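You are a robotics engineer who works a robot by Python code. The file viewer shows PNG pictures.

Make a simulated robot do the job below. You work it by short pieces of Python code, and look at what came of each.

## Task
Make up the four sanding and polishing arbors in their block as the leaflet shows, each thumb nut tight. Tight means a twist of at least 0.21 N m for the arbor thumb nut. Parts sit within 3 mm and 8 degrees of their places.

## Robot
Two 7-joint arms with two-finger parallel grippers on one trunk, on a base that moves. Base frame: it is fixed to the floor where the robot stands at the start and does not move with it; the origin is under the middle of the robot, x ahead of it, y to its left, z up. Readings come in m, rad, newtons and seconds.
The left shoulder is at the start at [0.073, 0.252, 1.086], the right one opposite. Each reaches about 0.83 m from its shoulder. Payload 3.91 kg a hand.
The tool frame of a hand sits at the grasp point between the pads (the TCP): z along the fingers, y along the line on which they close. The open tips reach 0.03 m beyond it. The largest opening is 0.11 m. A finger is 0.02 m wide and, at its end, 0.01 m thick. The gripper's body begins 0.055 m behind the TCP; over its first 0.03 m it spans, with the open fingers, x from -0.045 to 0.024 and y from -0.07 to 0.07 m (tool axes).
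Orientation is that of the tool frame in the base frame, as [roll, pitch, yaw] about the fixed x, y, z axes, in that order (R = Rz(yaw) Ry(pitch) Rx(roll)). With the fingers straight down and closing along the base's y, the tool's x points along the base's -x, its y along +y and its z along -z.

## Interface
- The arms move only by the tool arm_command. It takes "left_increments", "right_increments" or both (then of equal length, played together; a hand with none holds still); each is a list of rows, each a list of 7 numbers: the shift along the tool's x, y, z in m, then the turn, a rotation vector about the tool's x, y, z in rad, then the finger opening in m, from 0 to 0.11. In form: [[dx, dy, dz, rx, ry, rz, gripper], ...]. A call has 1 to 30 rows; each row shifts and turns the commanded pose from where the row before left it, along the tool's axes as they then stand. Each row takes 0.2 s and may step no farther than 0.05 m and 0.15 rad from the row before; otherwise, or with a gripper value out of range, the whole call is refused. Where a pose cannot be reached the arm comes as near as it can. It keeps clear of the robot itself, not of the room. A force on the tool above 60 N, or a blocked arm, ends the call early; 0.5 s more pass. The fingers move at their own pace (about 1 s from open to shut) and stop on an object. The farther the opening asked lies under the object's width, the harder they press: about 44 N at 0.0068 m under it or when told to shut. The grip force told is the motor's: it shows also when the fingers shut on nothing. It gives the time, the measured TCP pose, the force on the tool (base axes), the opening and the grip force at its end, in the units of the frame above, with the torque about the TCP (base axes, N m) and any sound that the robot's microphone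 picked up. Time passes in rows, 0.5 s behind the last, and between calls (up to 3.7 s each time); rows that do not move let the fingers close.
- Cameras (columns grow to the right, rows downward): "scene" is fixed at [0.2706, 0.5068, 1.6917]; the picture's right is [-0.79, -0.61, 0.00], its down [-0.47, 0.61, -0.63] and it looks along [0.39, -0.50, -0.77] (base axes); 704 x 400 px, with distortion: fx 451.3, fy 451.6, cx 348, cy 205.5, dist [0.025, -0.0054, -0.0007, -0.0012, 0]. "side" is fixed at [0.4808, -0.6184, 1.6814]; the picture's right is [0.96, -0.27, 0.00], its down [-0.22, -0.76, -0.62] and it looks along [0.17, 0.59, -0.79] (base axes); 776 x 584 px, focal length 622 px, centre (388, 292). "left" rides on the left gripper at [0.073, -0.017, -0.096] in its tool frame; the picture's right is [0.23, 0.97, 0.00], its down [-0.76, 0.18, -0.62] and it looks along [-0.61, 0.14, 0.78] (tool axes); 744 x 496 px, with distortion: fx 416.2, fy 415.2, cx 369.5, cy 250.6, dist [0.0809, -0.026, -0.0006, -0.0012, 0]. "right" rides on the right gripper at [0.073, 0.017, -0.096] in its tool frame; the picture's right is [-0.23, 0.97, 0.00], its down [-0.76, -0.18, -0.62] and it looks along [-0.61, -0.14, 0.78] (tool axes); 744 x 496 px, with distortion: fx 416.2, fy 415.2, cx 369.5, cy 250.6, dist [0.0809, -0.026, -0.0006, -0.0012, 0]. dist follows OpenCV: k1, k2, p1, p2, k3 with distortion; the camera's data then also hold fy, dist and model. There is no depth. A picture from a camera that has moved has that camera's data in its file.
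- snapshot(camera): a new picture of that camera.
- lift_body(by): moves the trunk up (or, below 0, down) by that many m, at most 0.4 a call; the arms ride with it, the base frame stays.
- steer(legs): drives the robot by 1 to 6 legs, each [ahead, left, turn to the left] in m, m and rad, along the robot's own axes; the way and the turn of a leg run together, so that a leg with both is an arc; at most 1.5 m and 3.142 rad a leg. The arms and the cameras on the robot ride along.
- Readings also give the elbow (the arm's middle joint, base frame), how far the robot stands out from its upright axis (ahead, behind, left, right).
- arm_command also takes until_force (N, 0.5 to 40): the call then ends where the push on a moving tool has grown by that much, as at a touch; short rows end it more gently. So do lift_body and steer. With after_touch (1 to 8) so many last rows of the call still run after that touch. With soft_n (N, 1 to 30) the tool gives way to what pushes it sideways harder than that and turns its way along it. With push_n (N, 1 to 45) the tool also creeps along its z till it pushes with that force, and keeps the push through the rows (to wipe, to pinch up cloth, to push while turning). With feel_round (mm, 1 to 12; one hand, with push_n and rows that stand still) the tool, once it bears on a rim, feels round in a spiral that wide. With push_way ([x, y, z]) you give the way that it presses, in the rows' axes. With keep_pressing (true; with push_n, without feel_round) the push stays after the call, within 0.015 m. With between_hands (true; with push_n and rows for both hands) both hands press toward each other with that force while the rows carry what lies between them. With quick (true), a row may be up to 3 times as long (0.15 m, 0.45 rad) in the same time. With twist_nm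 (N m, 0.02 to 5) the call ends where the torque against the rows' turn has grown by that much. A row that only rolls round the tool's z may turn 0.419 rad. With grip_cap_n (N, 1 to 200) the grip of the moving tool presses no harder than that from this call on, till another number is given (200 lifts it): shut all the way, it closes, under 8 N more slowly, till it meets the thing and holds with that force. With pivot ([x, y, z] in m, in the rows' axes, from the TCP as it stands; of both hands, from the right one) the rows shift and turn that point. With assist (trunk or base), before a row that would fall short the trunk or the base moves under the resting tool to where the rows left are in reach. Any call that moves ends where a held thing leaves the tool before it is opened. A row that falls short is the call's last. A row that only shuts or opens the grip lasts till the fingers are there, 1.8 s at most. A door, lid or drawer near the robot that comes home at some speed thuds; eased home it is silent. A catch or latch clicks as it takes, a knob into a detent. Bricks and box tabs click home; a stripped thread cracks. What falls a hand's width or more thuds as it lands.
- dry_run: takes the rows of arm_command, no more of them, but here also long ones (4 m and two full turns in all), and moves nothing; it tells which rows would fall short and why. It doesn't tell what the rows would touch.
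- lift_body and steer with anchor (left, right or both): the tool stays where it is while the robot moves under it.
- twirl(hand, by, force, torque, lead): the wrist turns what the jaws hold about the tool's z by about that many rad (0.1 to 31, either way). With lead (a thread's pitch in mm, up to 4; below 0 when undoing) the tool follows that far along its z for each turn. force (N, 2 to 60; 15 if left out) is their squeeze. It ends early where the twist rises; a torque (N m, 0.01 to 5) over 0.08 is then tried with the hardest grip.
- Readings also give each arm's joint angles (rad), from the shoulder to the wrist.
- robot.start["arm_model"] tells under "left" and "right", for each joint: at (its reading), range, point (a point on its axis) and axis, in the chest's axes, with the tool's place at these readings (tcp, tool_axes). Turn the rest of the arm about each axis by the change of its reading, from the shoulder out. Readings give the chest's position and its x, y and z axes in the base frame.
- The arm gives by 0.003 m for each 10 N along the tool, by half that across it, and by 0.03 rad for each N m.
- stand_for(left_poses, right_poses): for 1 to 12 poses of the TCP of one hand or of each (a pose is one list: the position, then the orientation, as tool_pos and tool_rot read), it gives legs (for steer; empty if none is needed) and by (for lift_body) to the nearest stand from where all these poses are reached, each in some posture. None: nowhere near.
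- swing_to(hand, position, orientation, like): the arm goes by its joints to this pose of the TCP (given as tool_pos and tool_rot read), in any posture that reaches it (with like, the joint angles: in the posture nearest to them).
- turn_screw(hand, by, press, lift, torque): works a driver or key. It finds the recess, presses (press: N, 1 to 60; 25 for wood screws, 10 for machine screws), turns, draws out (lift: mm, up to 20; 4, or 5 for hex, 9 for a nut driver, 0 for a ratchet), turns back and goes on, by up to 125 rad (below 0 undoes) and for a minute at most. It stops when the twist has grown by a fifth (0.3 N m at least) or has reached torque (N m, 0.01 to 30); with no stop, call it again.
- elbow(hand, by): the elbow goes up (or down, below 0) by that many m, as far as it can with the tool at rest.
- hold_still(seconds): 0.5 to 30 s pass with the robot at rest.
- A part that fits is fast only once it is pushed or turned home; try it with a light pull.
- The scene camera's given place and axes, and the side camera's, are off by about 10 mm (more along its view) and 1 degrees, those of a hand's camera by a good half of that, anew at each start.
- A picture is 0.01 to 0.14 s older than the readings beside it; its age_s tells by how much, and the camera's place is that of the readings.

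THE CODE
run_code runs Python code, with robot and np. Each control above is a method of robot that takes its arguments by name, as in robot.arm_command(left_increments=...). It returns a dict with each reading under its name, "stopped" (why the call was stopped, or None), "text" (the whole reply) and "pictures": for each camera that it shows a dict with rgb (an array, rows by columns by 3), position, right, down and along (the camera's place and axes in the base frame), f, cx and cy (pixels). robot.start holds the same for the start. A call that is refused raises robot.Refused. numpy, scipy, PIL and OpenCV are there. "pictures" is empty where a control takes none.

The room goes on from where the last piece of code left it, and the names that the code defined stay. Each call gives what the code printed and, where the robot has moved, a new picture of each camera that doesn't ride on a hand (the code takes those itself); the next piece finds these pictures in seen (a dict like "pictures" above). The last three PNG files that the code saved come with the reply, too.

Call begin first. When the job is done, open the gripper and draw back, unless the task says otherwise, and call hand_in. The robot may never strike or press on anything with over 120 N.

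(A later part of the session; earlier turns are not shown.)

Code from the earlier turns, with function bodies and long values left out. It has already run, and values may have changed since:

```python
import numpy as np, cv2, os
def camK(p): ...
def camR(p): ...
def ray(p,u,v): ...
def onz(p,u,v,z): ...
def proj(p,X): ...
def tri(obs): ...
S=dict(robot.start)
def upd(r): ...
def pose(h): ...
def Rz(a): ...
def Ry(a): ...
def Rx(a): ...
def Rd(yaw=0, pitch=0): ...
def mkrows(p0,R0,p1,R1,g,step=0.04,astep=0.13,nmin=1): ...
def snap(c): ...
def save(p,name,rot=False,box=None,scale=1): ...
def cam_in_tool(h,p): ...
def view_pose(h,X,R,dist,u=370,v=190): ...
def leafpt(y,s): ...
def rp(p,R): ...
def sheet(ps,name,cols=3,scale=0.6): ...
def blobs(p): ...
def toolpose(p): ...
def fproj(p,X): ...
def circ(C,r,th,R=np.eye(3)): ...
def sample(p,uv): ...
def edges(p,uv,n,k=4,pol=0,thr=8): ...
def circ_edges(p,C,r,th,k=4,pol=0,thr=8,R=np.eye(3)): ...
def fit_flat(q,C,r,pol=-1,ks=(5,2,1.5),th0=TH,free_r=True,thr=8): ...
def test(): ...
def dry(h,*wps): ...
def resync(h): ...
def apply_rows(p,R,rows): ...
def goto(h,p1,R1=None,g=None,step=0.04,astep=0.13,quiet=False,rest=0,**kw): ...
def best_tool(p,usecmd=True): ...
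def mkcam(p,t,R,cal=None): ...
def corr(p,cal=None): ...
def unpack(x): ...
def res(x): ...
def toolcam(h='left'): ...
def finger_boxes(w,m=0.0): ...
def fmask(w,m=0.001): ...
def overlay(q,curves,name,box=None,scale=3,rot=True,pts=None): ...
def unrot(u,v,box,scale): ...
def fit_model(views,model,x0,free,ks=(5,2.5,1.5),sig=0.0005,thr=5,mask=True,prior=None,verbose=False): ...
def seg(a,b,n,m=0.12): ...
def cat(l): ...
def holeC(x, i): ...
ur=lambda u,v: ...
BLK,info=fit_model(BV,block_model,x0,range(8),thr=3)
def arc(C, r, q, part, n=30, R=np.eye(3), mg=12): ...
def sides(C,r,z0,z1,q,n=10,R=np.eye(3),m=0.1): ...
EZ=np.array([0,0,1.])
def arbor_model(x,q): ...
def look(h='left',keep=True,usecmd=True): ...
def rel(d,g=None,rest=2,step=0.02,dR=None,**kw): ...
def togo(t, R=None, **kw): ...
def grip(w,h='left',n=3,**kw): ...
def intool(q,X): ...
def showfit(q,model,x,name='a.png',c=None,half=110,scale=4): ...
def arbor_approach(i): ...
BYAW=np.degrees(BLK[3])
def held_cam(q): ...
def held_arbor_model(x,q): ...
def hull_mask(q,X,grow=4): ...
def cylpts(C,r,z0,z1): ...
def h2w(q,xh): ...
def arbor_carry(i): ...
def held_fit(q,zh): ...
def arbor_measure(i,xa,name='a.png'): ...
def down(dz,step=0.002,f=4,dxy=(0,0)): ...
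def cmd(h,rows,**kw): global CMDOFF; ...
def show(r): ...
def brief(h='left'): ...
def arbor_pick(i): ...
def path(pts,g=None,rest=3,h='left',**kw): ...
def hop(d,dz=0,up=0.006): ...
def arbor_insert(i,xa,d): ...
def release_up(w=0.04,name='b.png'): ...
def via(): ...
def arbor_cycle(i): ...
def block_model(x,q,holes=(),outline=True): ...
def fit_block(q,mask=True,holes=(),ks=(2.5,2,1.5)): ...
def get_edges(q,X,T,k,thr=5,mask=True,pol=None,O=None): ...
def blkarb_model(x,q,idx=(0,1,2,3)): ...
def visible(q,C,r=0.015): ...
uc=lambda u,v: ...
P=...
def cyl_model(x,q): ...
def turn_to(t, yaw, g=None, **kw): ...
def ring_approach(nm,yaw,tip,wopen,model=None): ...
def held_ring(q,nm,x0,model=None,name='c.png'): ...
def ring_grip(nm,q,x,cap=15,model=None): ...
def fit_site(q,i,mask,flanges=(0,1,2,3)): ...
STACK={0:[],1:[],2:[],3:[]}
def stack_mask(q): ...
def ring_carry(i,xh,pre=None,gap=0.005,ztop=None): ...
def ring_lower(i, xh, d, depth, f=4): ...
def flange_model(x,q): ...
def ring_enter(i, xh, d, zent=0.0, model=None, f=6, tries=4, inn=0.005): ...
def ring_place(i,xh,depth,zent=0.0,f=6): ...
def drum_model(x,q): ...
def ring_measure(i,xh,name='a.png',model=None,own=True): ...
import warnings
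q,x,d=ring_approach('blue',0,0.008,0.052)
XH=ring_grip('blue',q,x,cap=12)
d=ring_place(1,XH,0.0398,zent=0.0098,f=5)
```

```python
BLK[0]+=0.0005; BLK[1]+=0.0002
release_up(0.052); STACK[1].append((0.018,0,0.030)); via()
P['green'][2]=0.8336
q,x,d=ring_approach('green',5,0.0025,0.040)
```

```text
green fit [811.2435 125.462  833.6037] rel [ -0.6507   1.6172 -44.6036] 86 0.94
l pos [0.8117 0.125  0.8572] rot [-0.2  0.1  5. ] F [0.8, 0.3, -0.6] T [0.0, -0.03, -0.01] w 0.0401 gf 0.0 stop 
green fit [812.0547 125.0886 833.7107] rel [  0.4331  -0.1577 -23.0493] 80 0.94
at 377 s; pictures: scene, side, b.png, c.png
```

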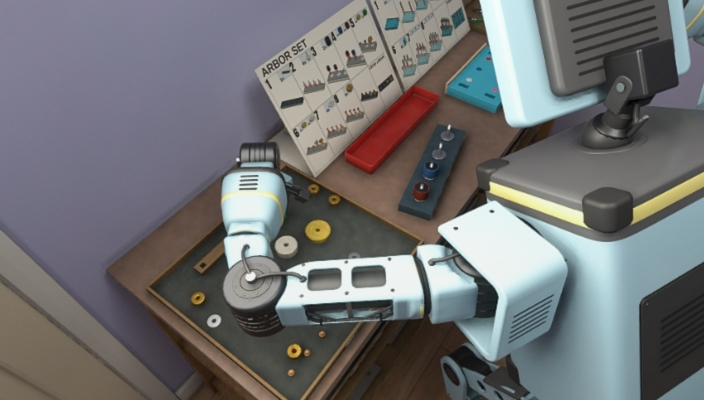

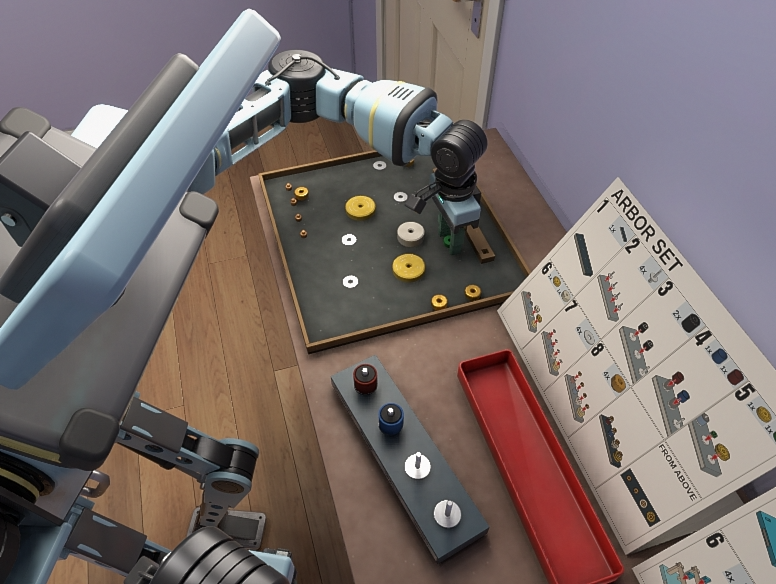

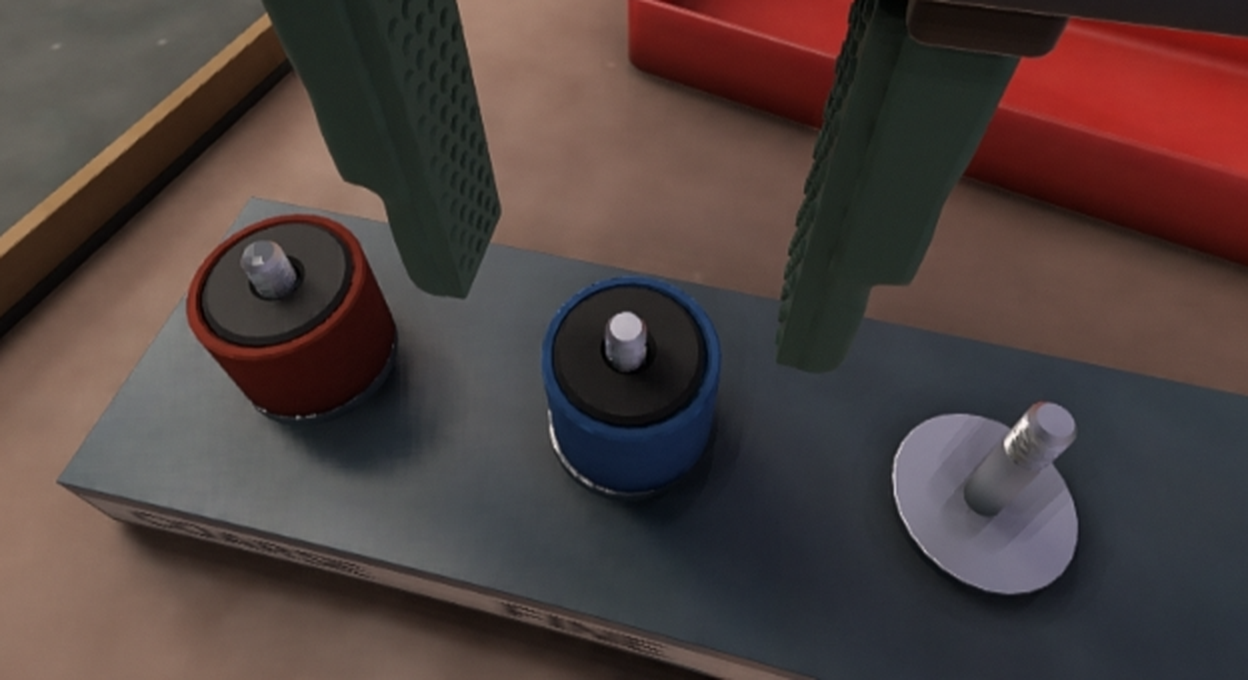

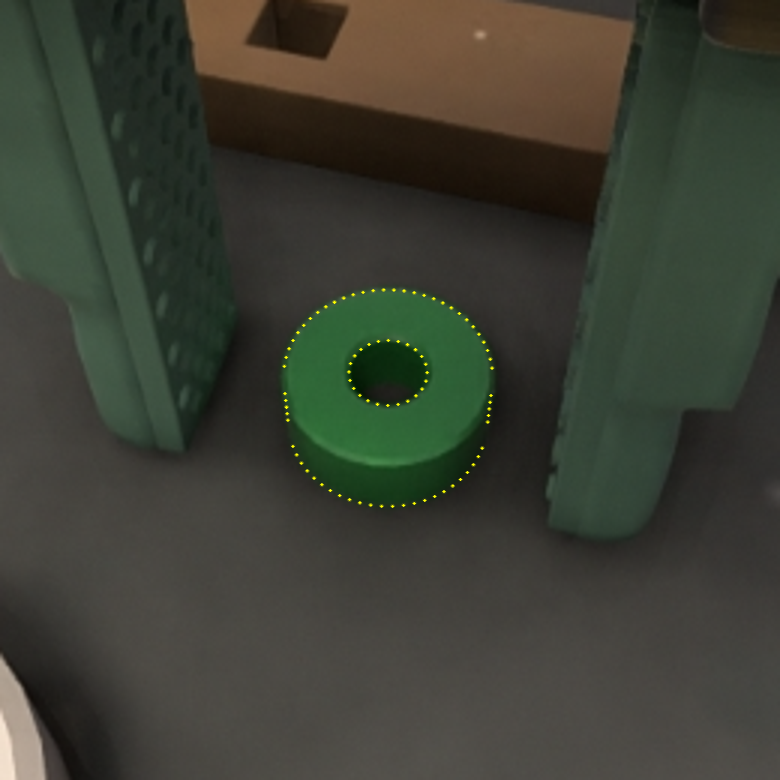

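```python
XH=ring_grip('green',q,x,cap=18)
ring_carry(2,XH); d=ring_place(2,XH,0.0397,f=5)
```

```text
l pos [0.8116 0.1251 0.8572] rot [-0.2  0.1  5. ] F [-0.6, 0.0, -0.5] T [0.0, 0.01, -0.01] w 0.0225 gf 17.0 stop 
l pos [0.8115 0.1245 0.8774] rot [-0.1 -0.1  5. ] F [-0.2, 0.4, 0.4] T [0.0, 0.01, -0.01] w 0.0225 gf 16.0 stop 
held green [  0.3368   0.356  -23.05  ] 54 0.83
l pos [ 0.6206 -0.2872  0.9278] rot [ 0.  -0.1 14.1] F [0.3, -0.2, -0.3] T [-0.02, -0.02, -0.02] w 0.0225 gf 16.8 stop 
blk d [-0.15 -0.65  0.58] 14.33 143 0.96 own [-0.18  0.03] n61 1.00 | studtop-partbottom [-0.48 -0.07 -4.61]
blk d [-0.7  -0.45  0.41] 14.34 141 0.96 own [-0.18 -0.  ] n57 1.00 | studtop-partbottom [-0.49 -0.04 -2.45]
l pos [ 0.6184 -0.2874  0.9165] rot [ 0.  -0.1 14.1] F [0.0, 0.2, -0.2] T [0.0, -0.01, 0.04] w 0.0225 gf 16.5 stop 
blk d [-0.36 -0.35 -0.33] 14.34 135 0.92 own [-0.13 -0.08] n44 1.00 | studtop-partbottom [0.52 0.37 4.94]
l pos [ 0.6207 -0.286   0.8824] rot [ 0.  -0.1 14.1] F [0.2, 0.4, 0.8] T [-0.02, 0.0, 0.03] w 0.0225 gf 16.3 stop stopped in row 20 (left hand): the force on the tool changed by as much as 
blk d [-0.62  0.47  0.48] 14.3 104 0.81 own [ 0.03 -0.18] n22 0.86 | studtop-partbottom [-0.26  0.62 39.93]
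expected 39.699999999999996
at 397 s; pictures: scene, side, c.png, a.png
```

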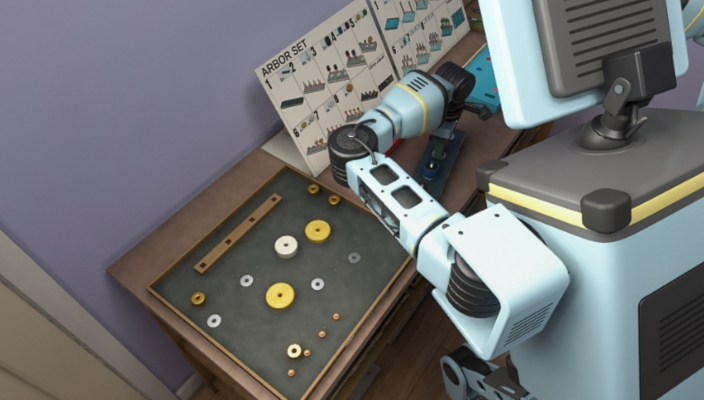

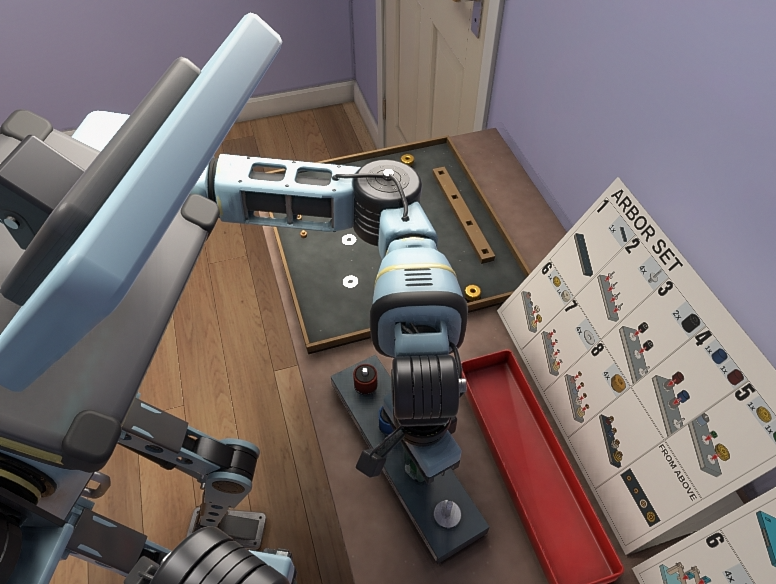

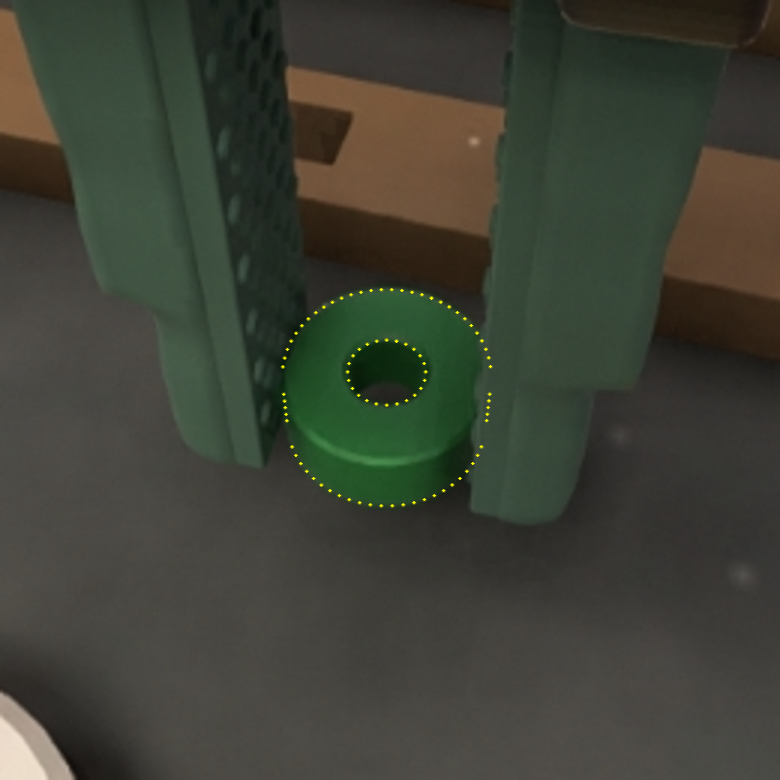

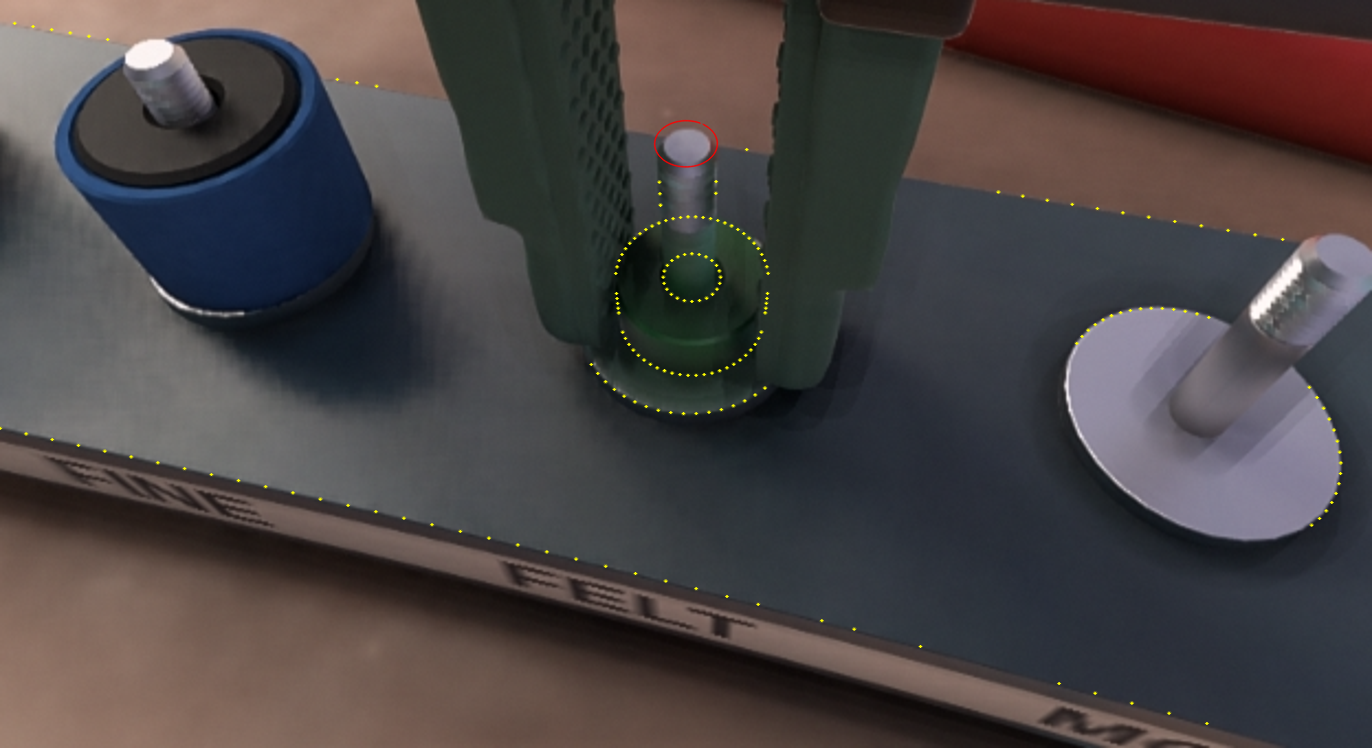

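```python
q=release_up(0.040); STACK[2].append((0.012,0,0.010))
xb,ib=fit_site(q,3,stack_mask(q)); 
for i in (2,3):
    H=holeC(xb,i)+EZ*0.0038; xf,jf=fit_model([q],flange_model,H,range(2),ks=(2,1.5),thr=4); print(i,(xf-H)*1000,jf['n'],jf['inl'])
via()
for nm in('yA','yB'): P[nm][2:]=[0.8360,0.02905,0.0110,0.00432]
q,x,d=ring_approach('yB',BYAW,0.002,0.072)
```

```text
2 [-0.0265 -0.0443  0.    ] 84 0.9166666666666666
3 [-0.1022  0.225   0.    ] 81 0.9506172839506173
yB fit [719.0853  81.8795 836.6509] rel [ -0.447    0.3591 -45.0238] 88 0.97
l pos [0.7192 0.0826 0.8551] rot [-0.1 -0.1 14.1] F [0.5, -0.4, 0.8] T [-0.01, -0.01, -0.02] w 0.0721 gf 0.0 stop 
yB fit [718.6869  82.2377 836.2687] rel [ -0.4439   0.4198 -19.6583] 87 0.95
at 407 s; pictures: scene, side, b.png, c.png
```

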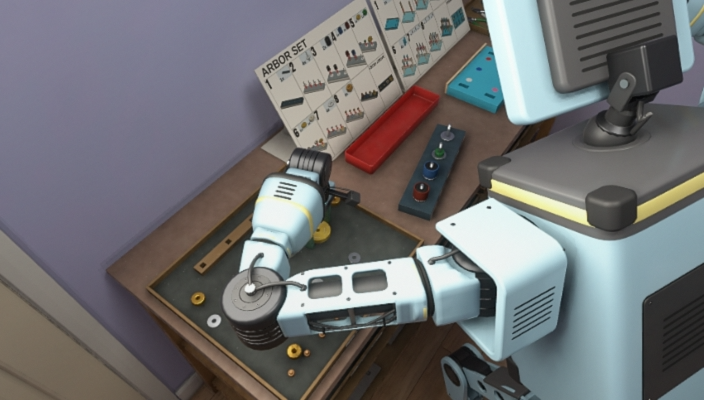

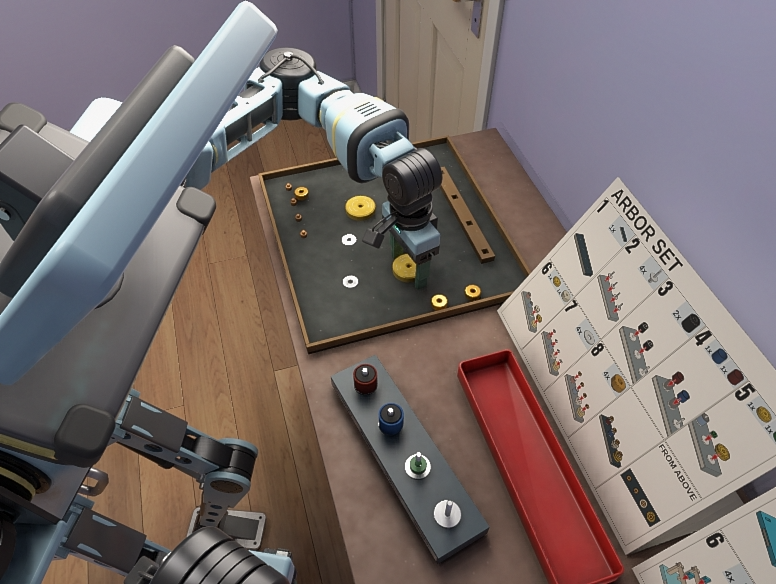

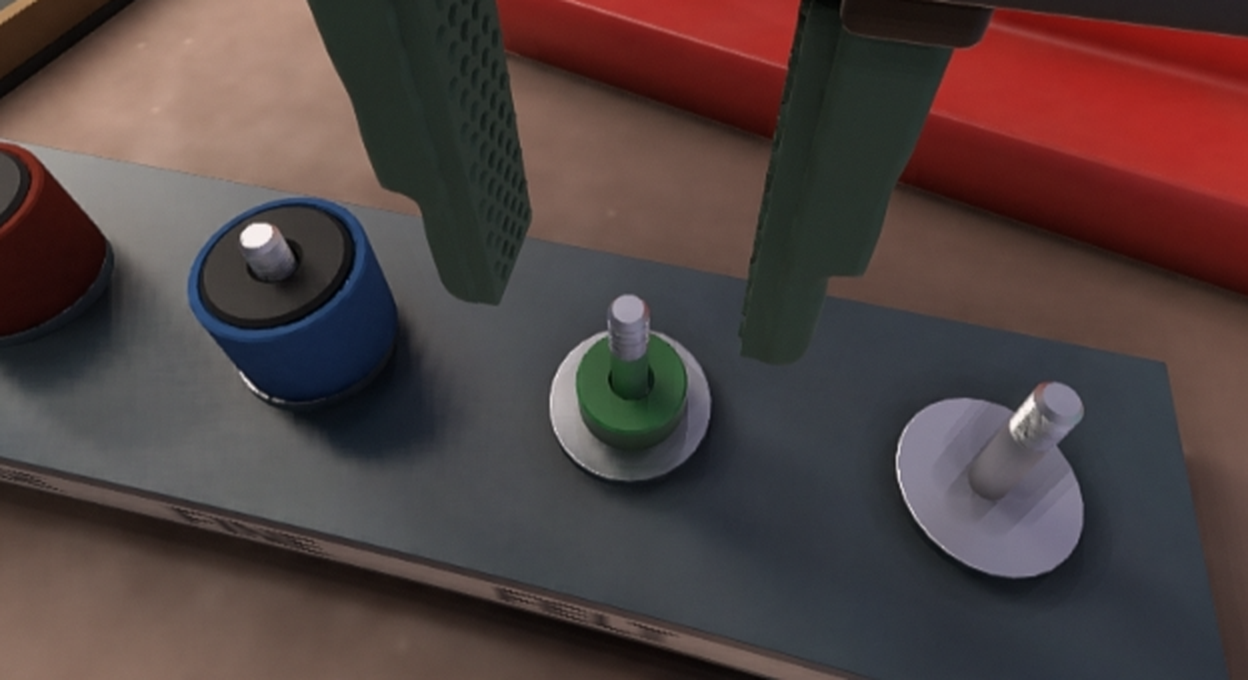

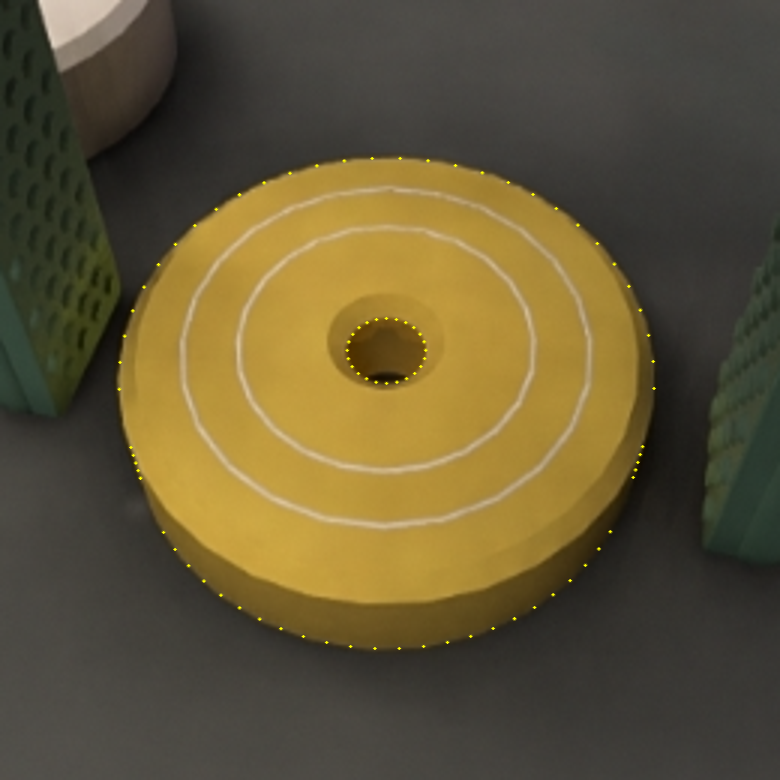

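```python
XH=ring_grip('yB',q,x,cap=18)
ring_carry(3,XH,gap=0.007); d=ring_place(3,XH,0.038,zent=-0.001,f=5)
```

```text
l pos [0.7191 0.0825 0.8552] rot [-0.1 -0.1 14.1] F [0.2, 0.2, 0.0] T [-0.02, -0.04, -0.03] w 0.057 gf 15.7 stop 
l pos [0.719  0.0804 0.8747] rot [-0.1 -0.1 14.1] F [-0.7, -0.4, 0.0] T [-0.01, -0.02, -0.02] w 0.057 gf 15.3 stop 
held yB [ -0.283    0.4521 -19.6573] 73 0.99
l pos [ 0.6381 -0.359   0.9275] rot [ 0.  0. 14.] F [-0.6, -0.1, 0.8] T [0.0, 0.0, -0.06] w 0.057 gf 15.8 stop 
blk d [-0.63 -0.65 -1.53] 14.26 101 0.89 own [0.02 0.57] n18 1.00 | studtop-partbottom [-0.06 -0.82 -8.74]
blk d [ 0.15 -0.7  -1.64] 14.2 97 0.9 own [0.08 0.63] n15 1.00 | studtop-partbottom [ 0.02 -0.68 -3.81]
l pos [ 0.6394 -0.3595  0.9183] rot [ 0.  0. 14.] F [-0.1, -0.7, -0.4] T [0.01, 0.02, 0.02] w 0.057 gf 15.9 stop stopped in row 12 (left hand): the force on the tool changed by as much as 
blk d [-0.82 -0.69 -2.14] 14.33 92 0.89 own [0.2 0.4] n12 1.00 | studtop-partbottom [-0.5   0.16 -0.  ]
blk d [-0.95 -0.41 -1.54] 14.34 92 0.92 own [0.2  0.38] n14 1.00 | studtop-partbottom [-0.61  0.13 -1.96]
l pos [ 0.6394 -0.3597  0.9154] rot [ 0.  0. 14.] F [0.5, 0.6, 0.0] T [0.02, 0.03, -0.01] w 0.057 gf 16.5 stop 
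blk d [-0.91 -0.25 -1.52] 14.3 89 0.93 own [0.2  0.36] n7 1.00 | studtop-partbottom [-0.45  0.24  3.75]
l pos [ 0.639  -0.3586  0.8822] rot [ 0.  0. 14.] F [0.6, -0.1, -0.3] T [0.0, 0.02, -0.01] w 0.057 gf 15.9 stop stopped in row 19 (left hand): the force on the tool changed by as much as 
blk d [-0.91  0.36 -0.69] 14.32 68 0.87 own [0. 0.] n0 nan | studtop-partbottom [-0.45  0.13 37.52]
expected 38.0
at 429 s; pictures: scene, side, c.png, a.png
```

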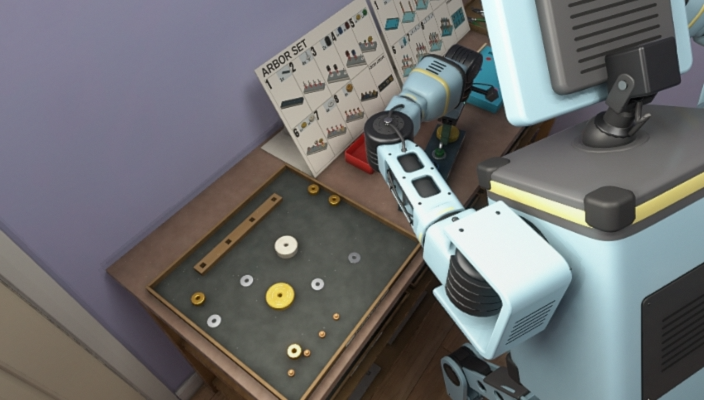

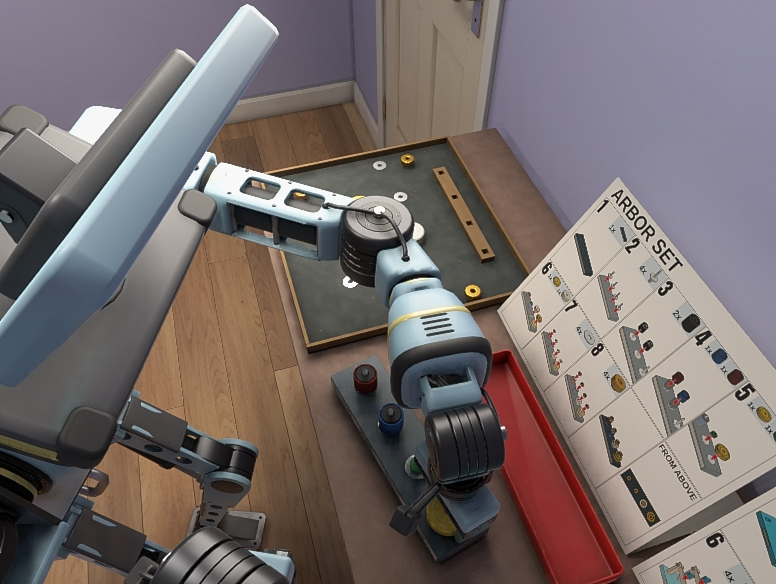

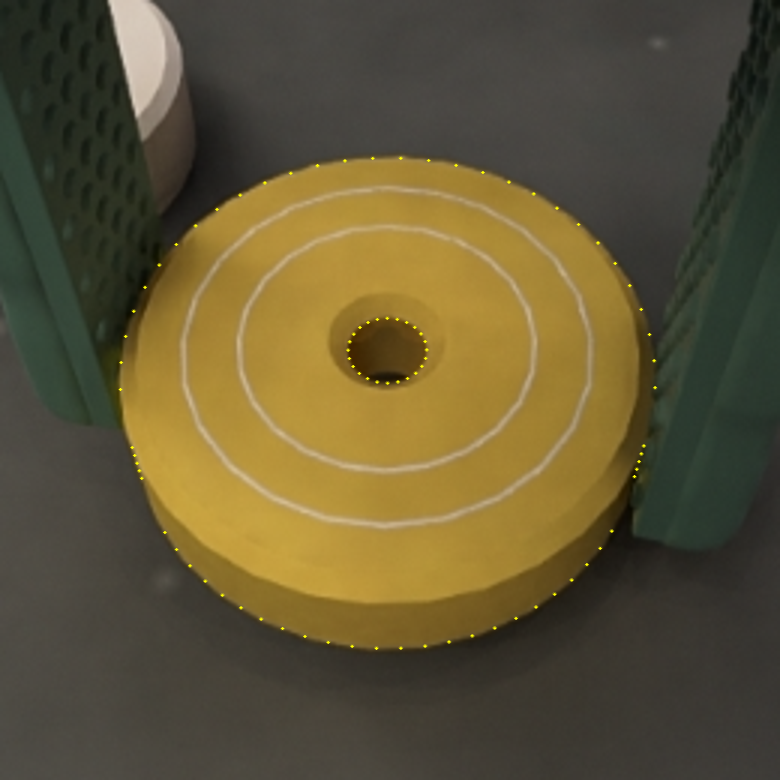

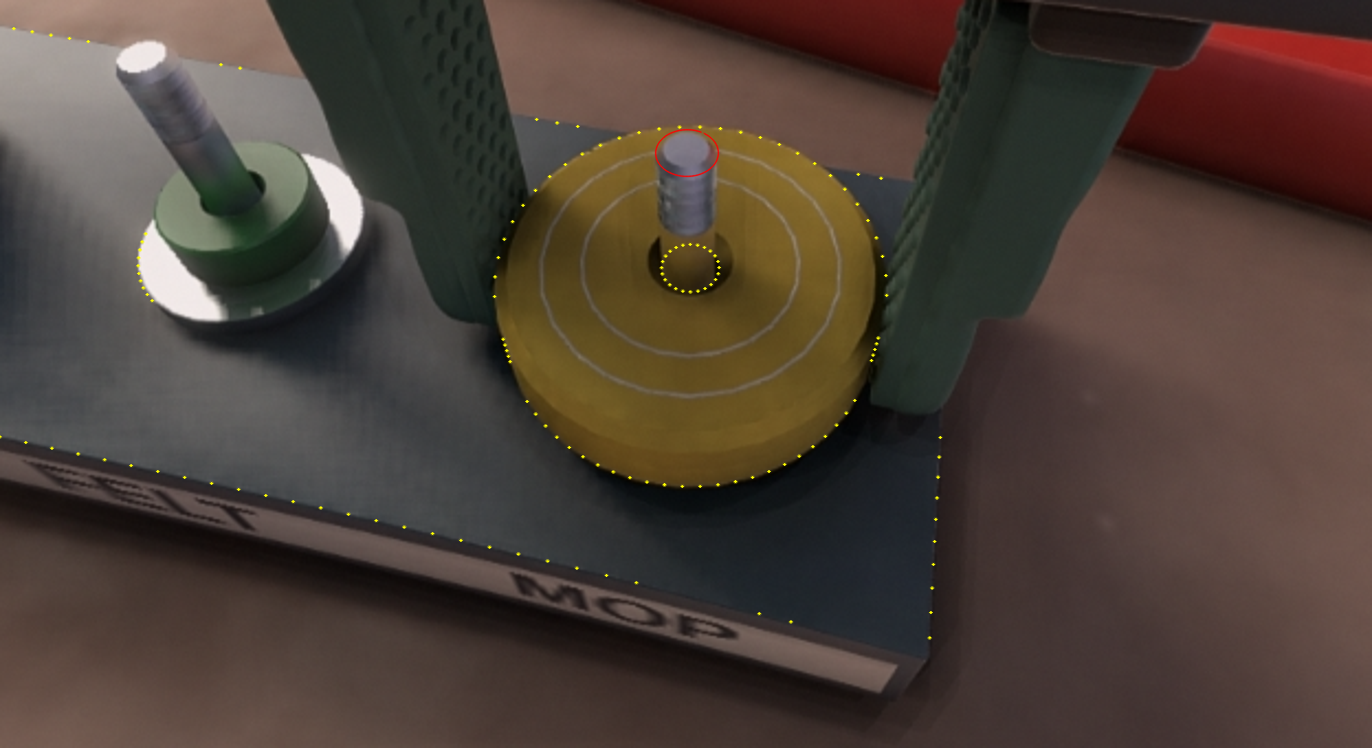

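```python
release_up(0.070); STACK[3].append((0.029,0,0.015)); via(); print(S['left_elbow'],S['left_joint angles'])
q,x,d=ring_approach('yA',BYAW,0.002,0.072)
assert np.linalg.norm(d[:2])<0.0015
XH=ring_grip('yA',q,x,cap=18)
ring_carry(3,XH,gap=0.007); d=ring_place(3,XH,0.023,zent=-0.001,f=5)
```

```text
[0.6495, 0.2484, 1.1058] [2.129, 0.897, -1.367, 1.969, 1.677, -1.772, 1.749]
yA fit [672.892  255.6799 836.1041] rel [ -0.2967  -0.1185 -44.5241] 88 1.0
l pos [0.6728 0.255  0.8558] rot [ 0.   0.1 14. ] F [0.5, 0.2, 0.4] T [0.0, -0.01, 0.0] w 0.0723 gf 0.0 stop 
yA fit [673.2386 255.6858 835.85  ] rel [  0.2506   0.5311 -20.1385] 86 0.97
l pos [0.6728 0.2549 0.856 ] rot [ 0.   0.1 14. ] F [-0.2, 0.5, -0.2] T [-0.01, -0.02, 0.01] w 0.0568 gf 15.6 stop 
l pos [0.6743 0.2554 0.8766] rot [ 0.   0.1 14. ] F [0.1, -1.0, 1.0] T [-0.02, 0.01, 0.0] w 0.0568 gf 16.1 stop 
held yA [  0.3841   0.4302 -20.1381] 72 1.0
l pos [ 0.6373 -0.3599  0.9272] rot [ 0.   0.1 14. ] F [-0.1, -0.4, 0.2] T [0.0, 0.02, 0.01] w 0.0568 gf 15.5 stop 
blk d [-0.6  -0.82 -1.48] 14.25 100 0.86  | studtop-partbottom [-0.   -0.85 -8.25]
blk d [-0.98  0.09 -1.57] 14.27 96 0.84  | studtop-partbottom [-0.57  0.11 -3.64]
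l pos [ 0.6386 -0.3596  0.9159] rot [ 0.   0.1 14. ] F [-0.4, 0.7, 0.6] T [-0.02, 0.01, 0.0] w 0.0568 gf 16.0 stop 
blk d [-0.65  0.05 -1.43] 14.32 88 0.89  | studtop-partbottom [-0.03  0.37  3.61]
l pos [ 0.6381 -0.3597  0.8969] rot [ 0.  0. 14.] F [-0.1, 0.1, 0.4] T [0.01, -0.02, -0.02] w 0.0568 gf 16.6 stop stopped in row 13 (left hand): the force on the tool changed by as much as 
blk d [-0.93 -0.25 -1.86] 14.31 72 0.86  | studtop-partbottom [-0.13  0.26 21.85]
expected 23.0
at 457 s; pictures: scene, side, b.png, c.png, a.png
```

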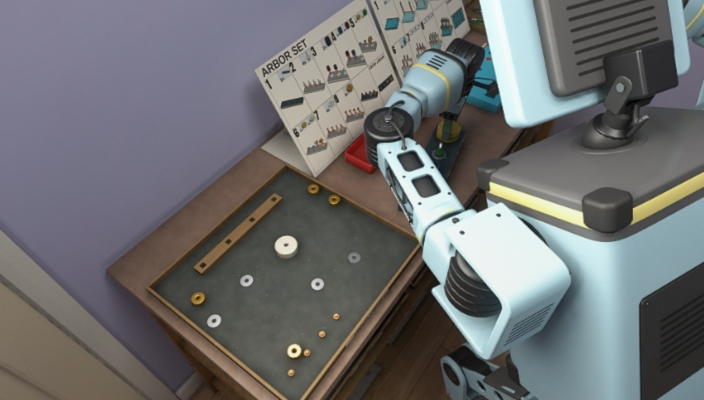

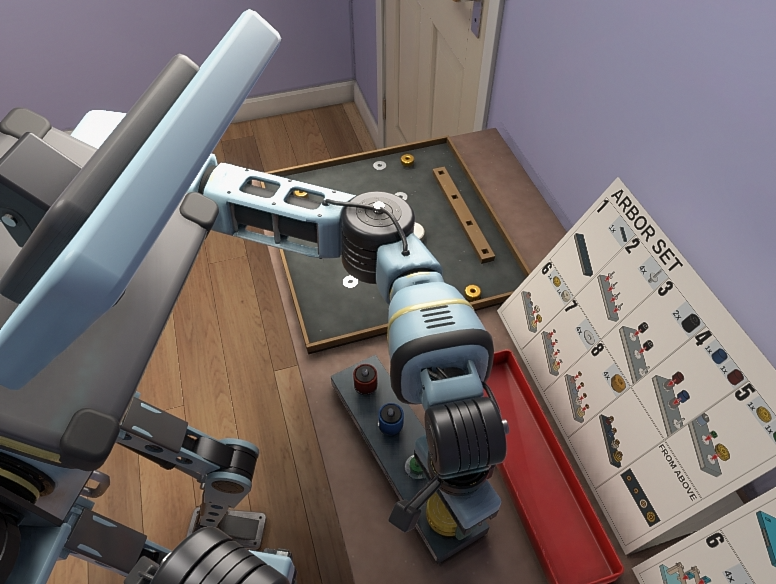

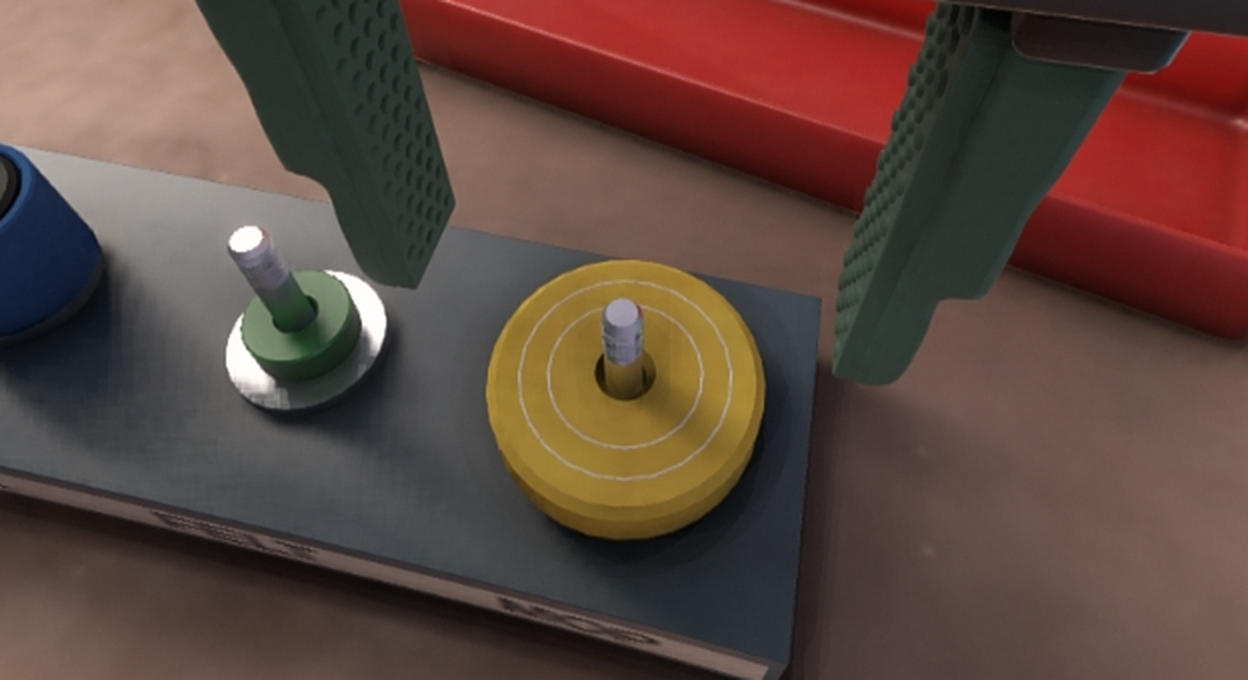

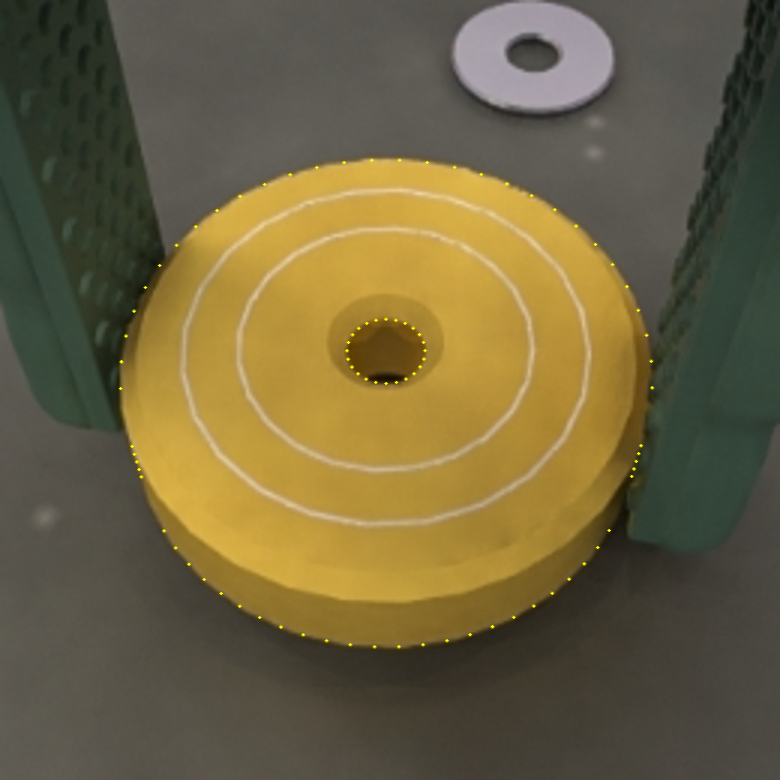

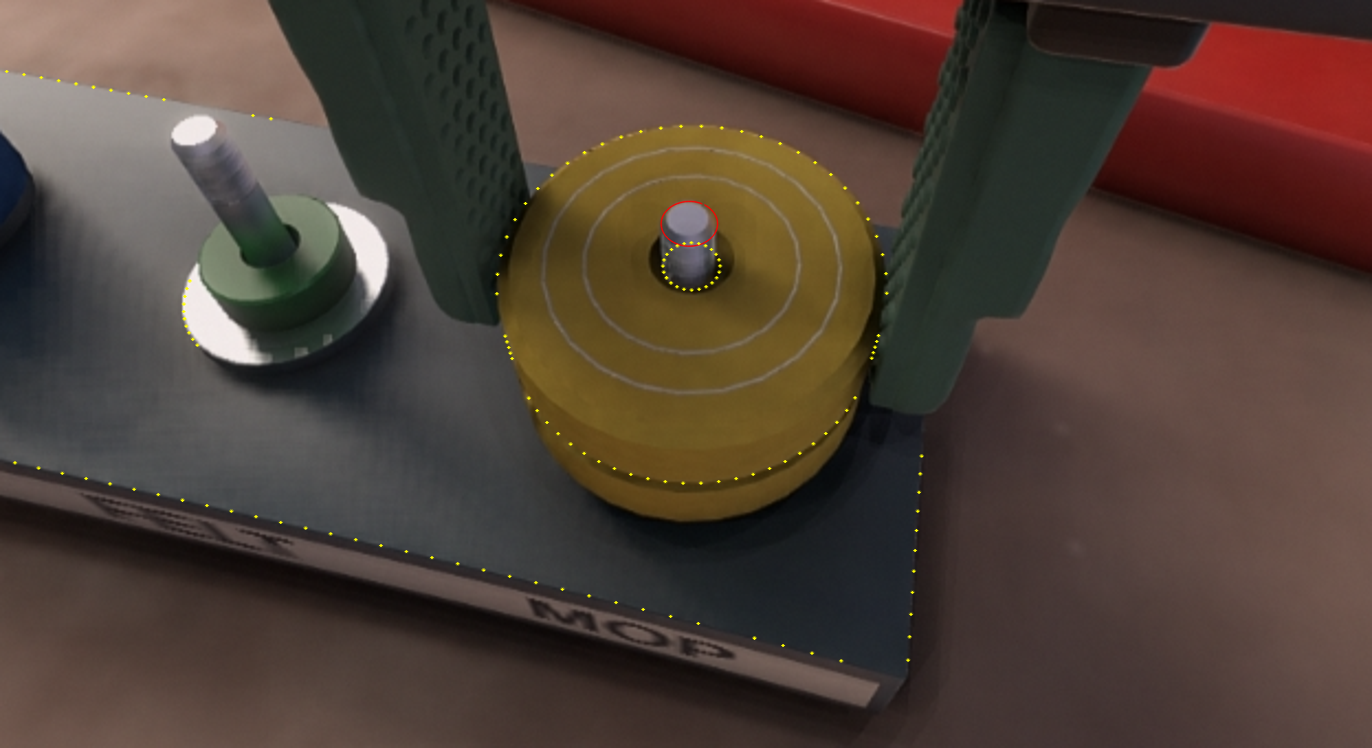

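```python
release_up(0.070); STACK[3].append((0.029,0.015,0.030)); via()
P['white'][2:]=[0.8410,0.02504,0.0160,0.00433]
q,x,d=ring_approach('white',BYAW,0.004,0.064)
assert np.linalg.norm(d[:2])<0.0015
XH=ring_grip('white',q,x,cap=18)
ring_carry(2,XH,gap=0.007); d=ring_place(2,XH,0.028,zent=-0.001,f=5)
```

```text
white fit [746.2247 158.5768 841.016 ] rel [ -0.0832  -0.5518 -44.9225] 86 0.98
l pos [0.7464 0.1585 0.8583] rot [-0.  -0.2 14.1] F [-0.4, 0.1, -0.6] T [-0.02, 0.04, 0.01] w 0.0647 gf 0.0 stop 
white fit [745.5096 159.0785 841.1429] rel [ -0.8443   1.0866 -17.235 ] 83 0.95
l pos [0.7465 0.1586 0.8584] rot [-0.  -0.2 14.1] F [0.9, -0.4, -0.3] T [0.01, 0.0, -0.02] w 0.0495 gf 15.5 stop 
l pos [0.7474 0.1586 0.8797] rot [-0.  -0.2 14.1] F [-0.4, -0.1, -0.9] T [0.0, -0.05, -0.01] w 0.0495 gf 15.6 stop 
held white [ -0.4158   0.496  -17.2319] 67 0.99
l pos [ 0.6213 -0.2853  0.9289] rot [-0.1  0.  14.2] F [-0.1, -0.6, 0.2] T [0.03, 0.02, 0.01] w 0.0495 gf 15.7 stop 
blk d [-0.71 -0.86 -0.16] 14.35 65 0.8  | studtop-partbottom [-0.72 -0.87 -6.6 ]
blk d [-0.69 -0.38 -0.06] 14.29 66 0.82  | studtop-partbottom [ 0.09 -0.28 -3.42]
l pos [ 0.6208 -0.2864  0.9185] rot [-0.1  0.  14.2] F [0.1, 0.3, -1.1] T [-0.01, 0.01, 0.03] w 0.0495 gf 15.5 stop 
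blk d [-0.49 -0.96 -0.77] 14.26 67 0.82  | studtop-partbottom [-0.42 -0.08  3.46]
l pos [ 0.6205 -0.2856  0.8953] rot [-0.1  0.  14.2] F [0.4, -0.4, 0.5] T [0.0, -0.04, -0.03] w 0.0495 gf 15.7 stop stopped in row 15 (left hand): the force on the tool changed by as much as 
blk d [-0.86 -0.66 -0.07] 14.27 54 0.89  | studtop-partbottom [-0.2  -0.4  27.62]
expected 28.0
at 486 s; pictures: scene, side, b.png, c.png, a.png
```

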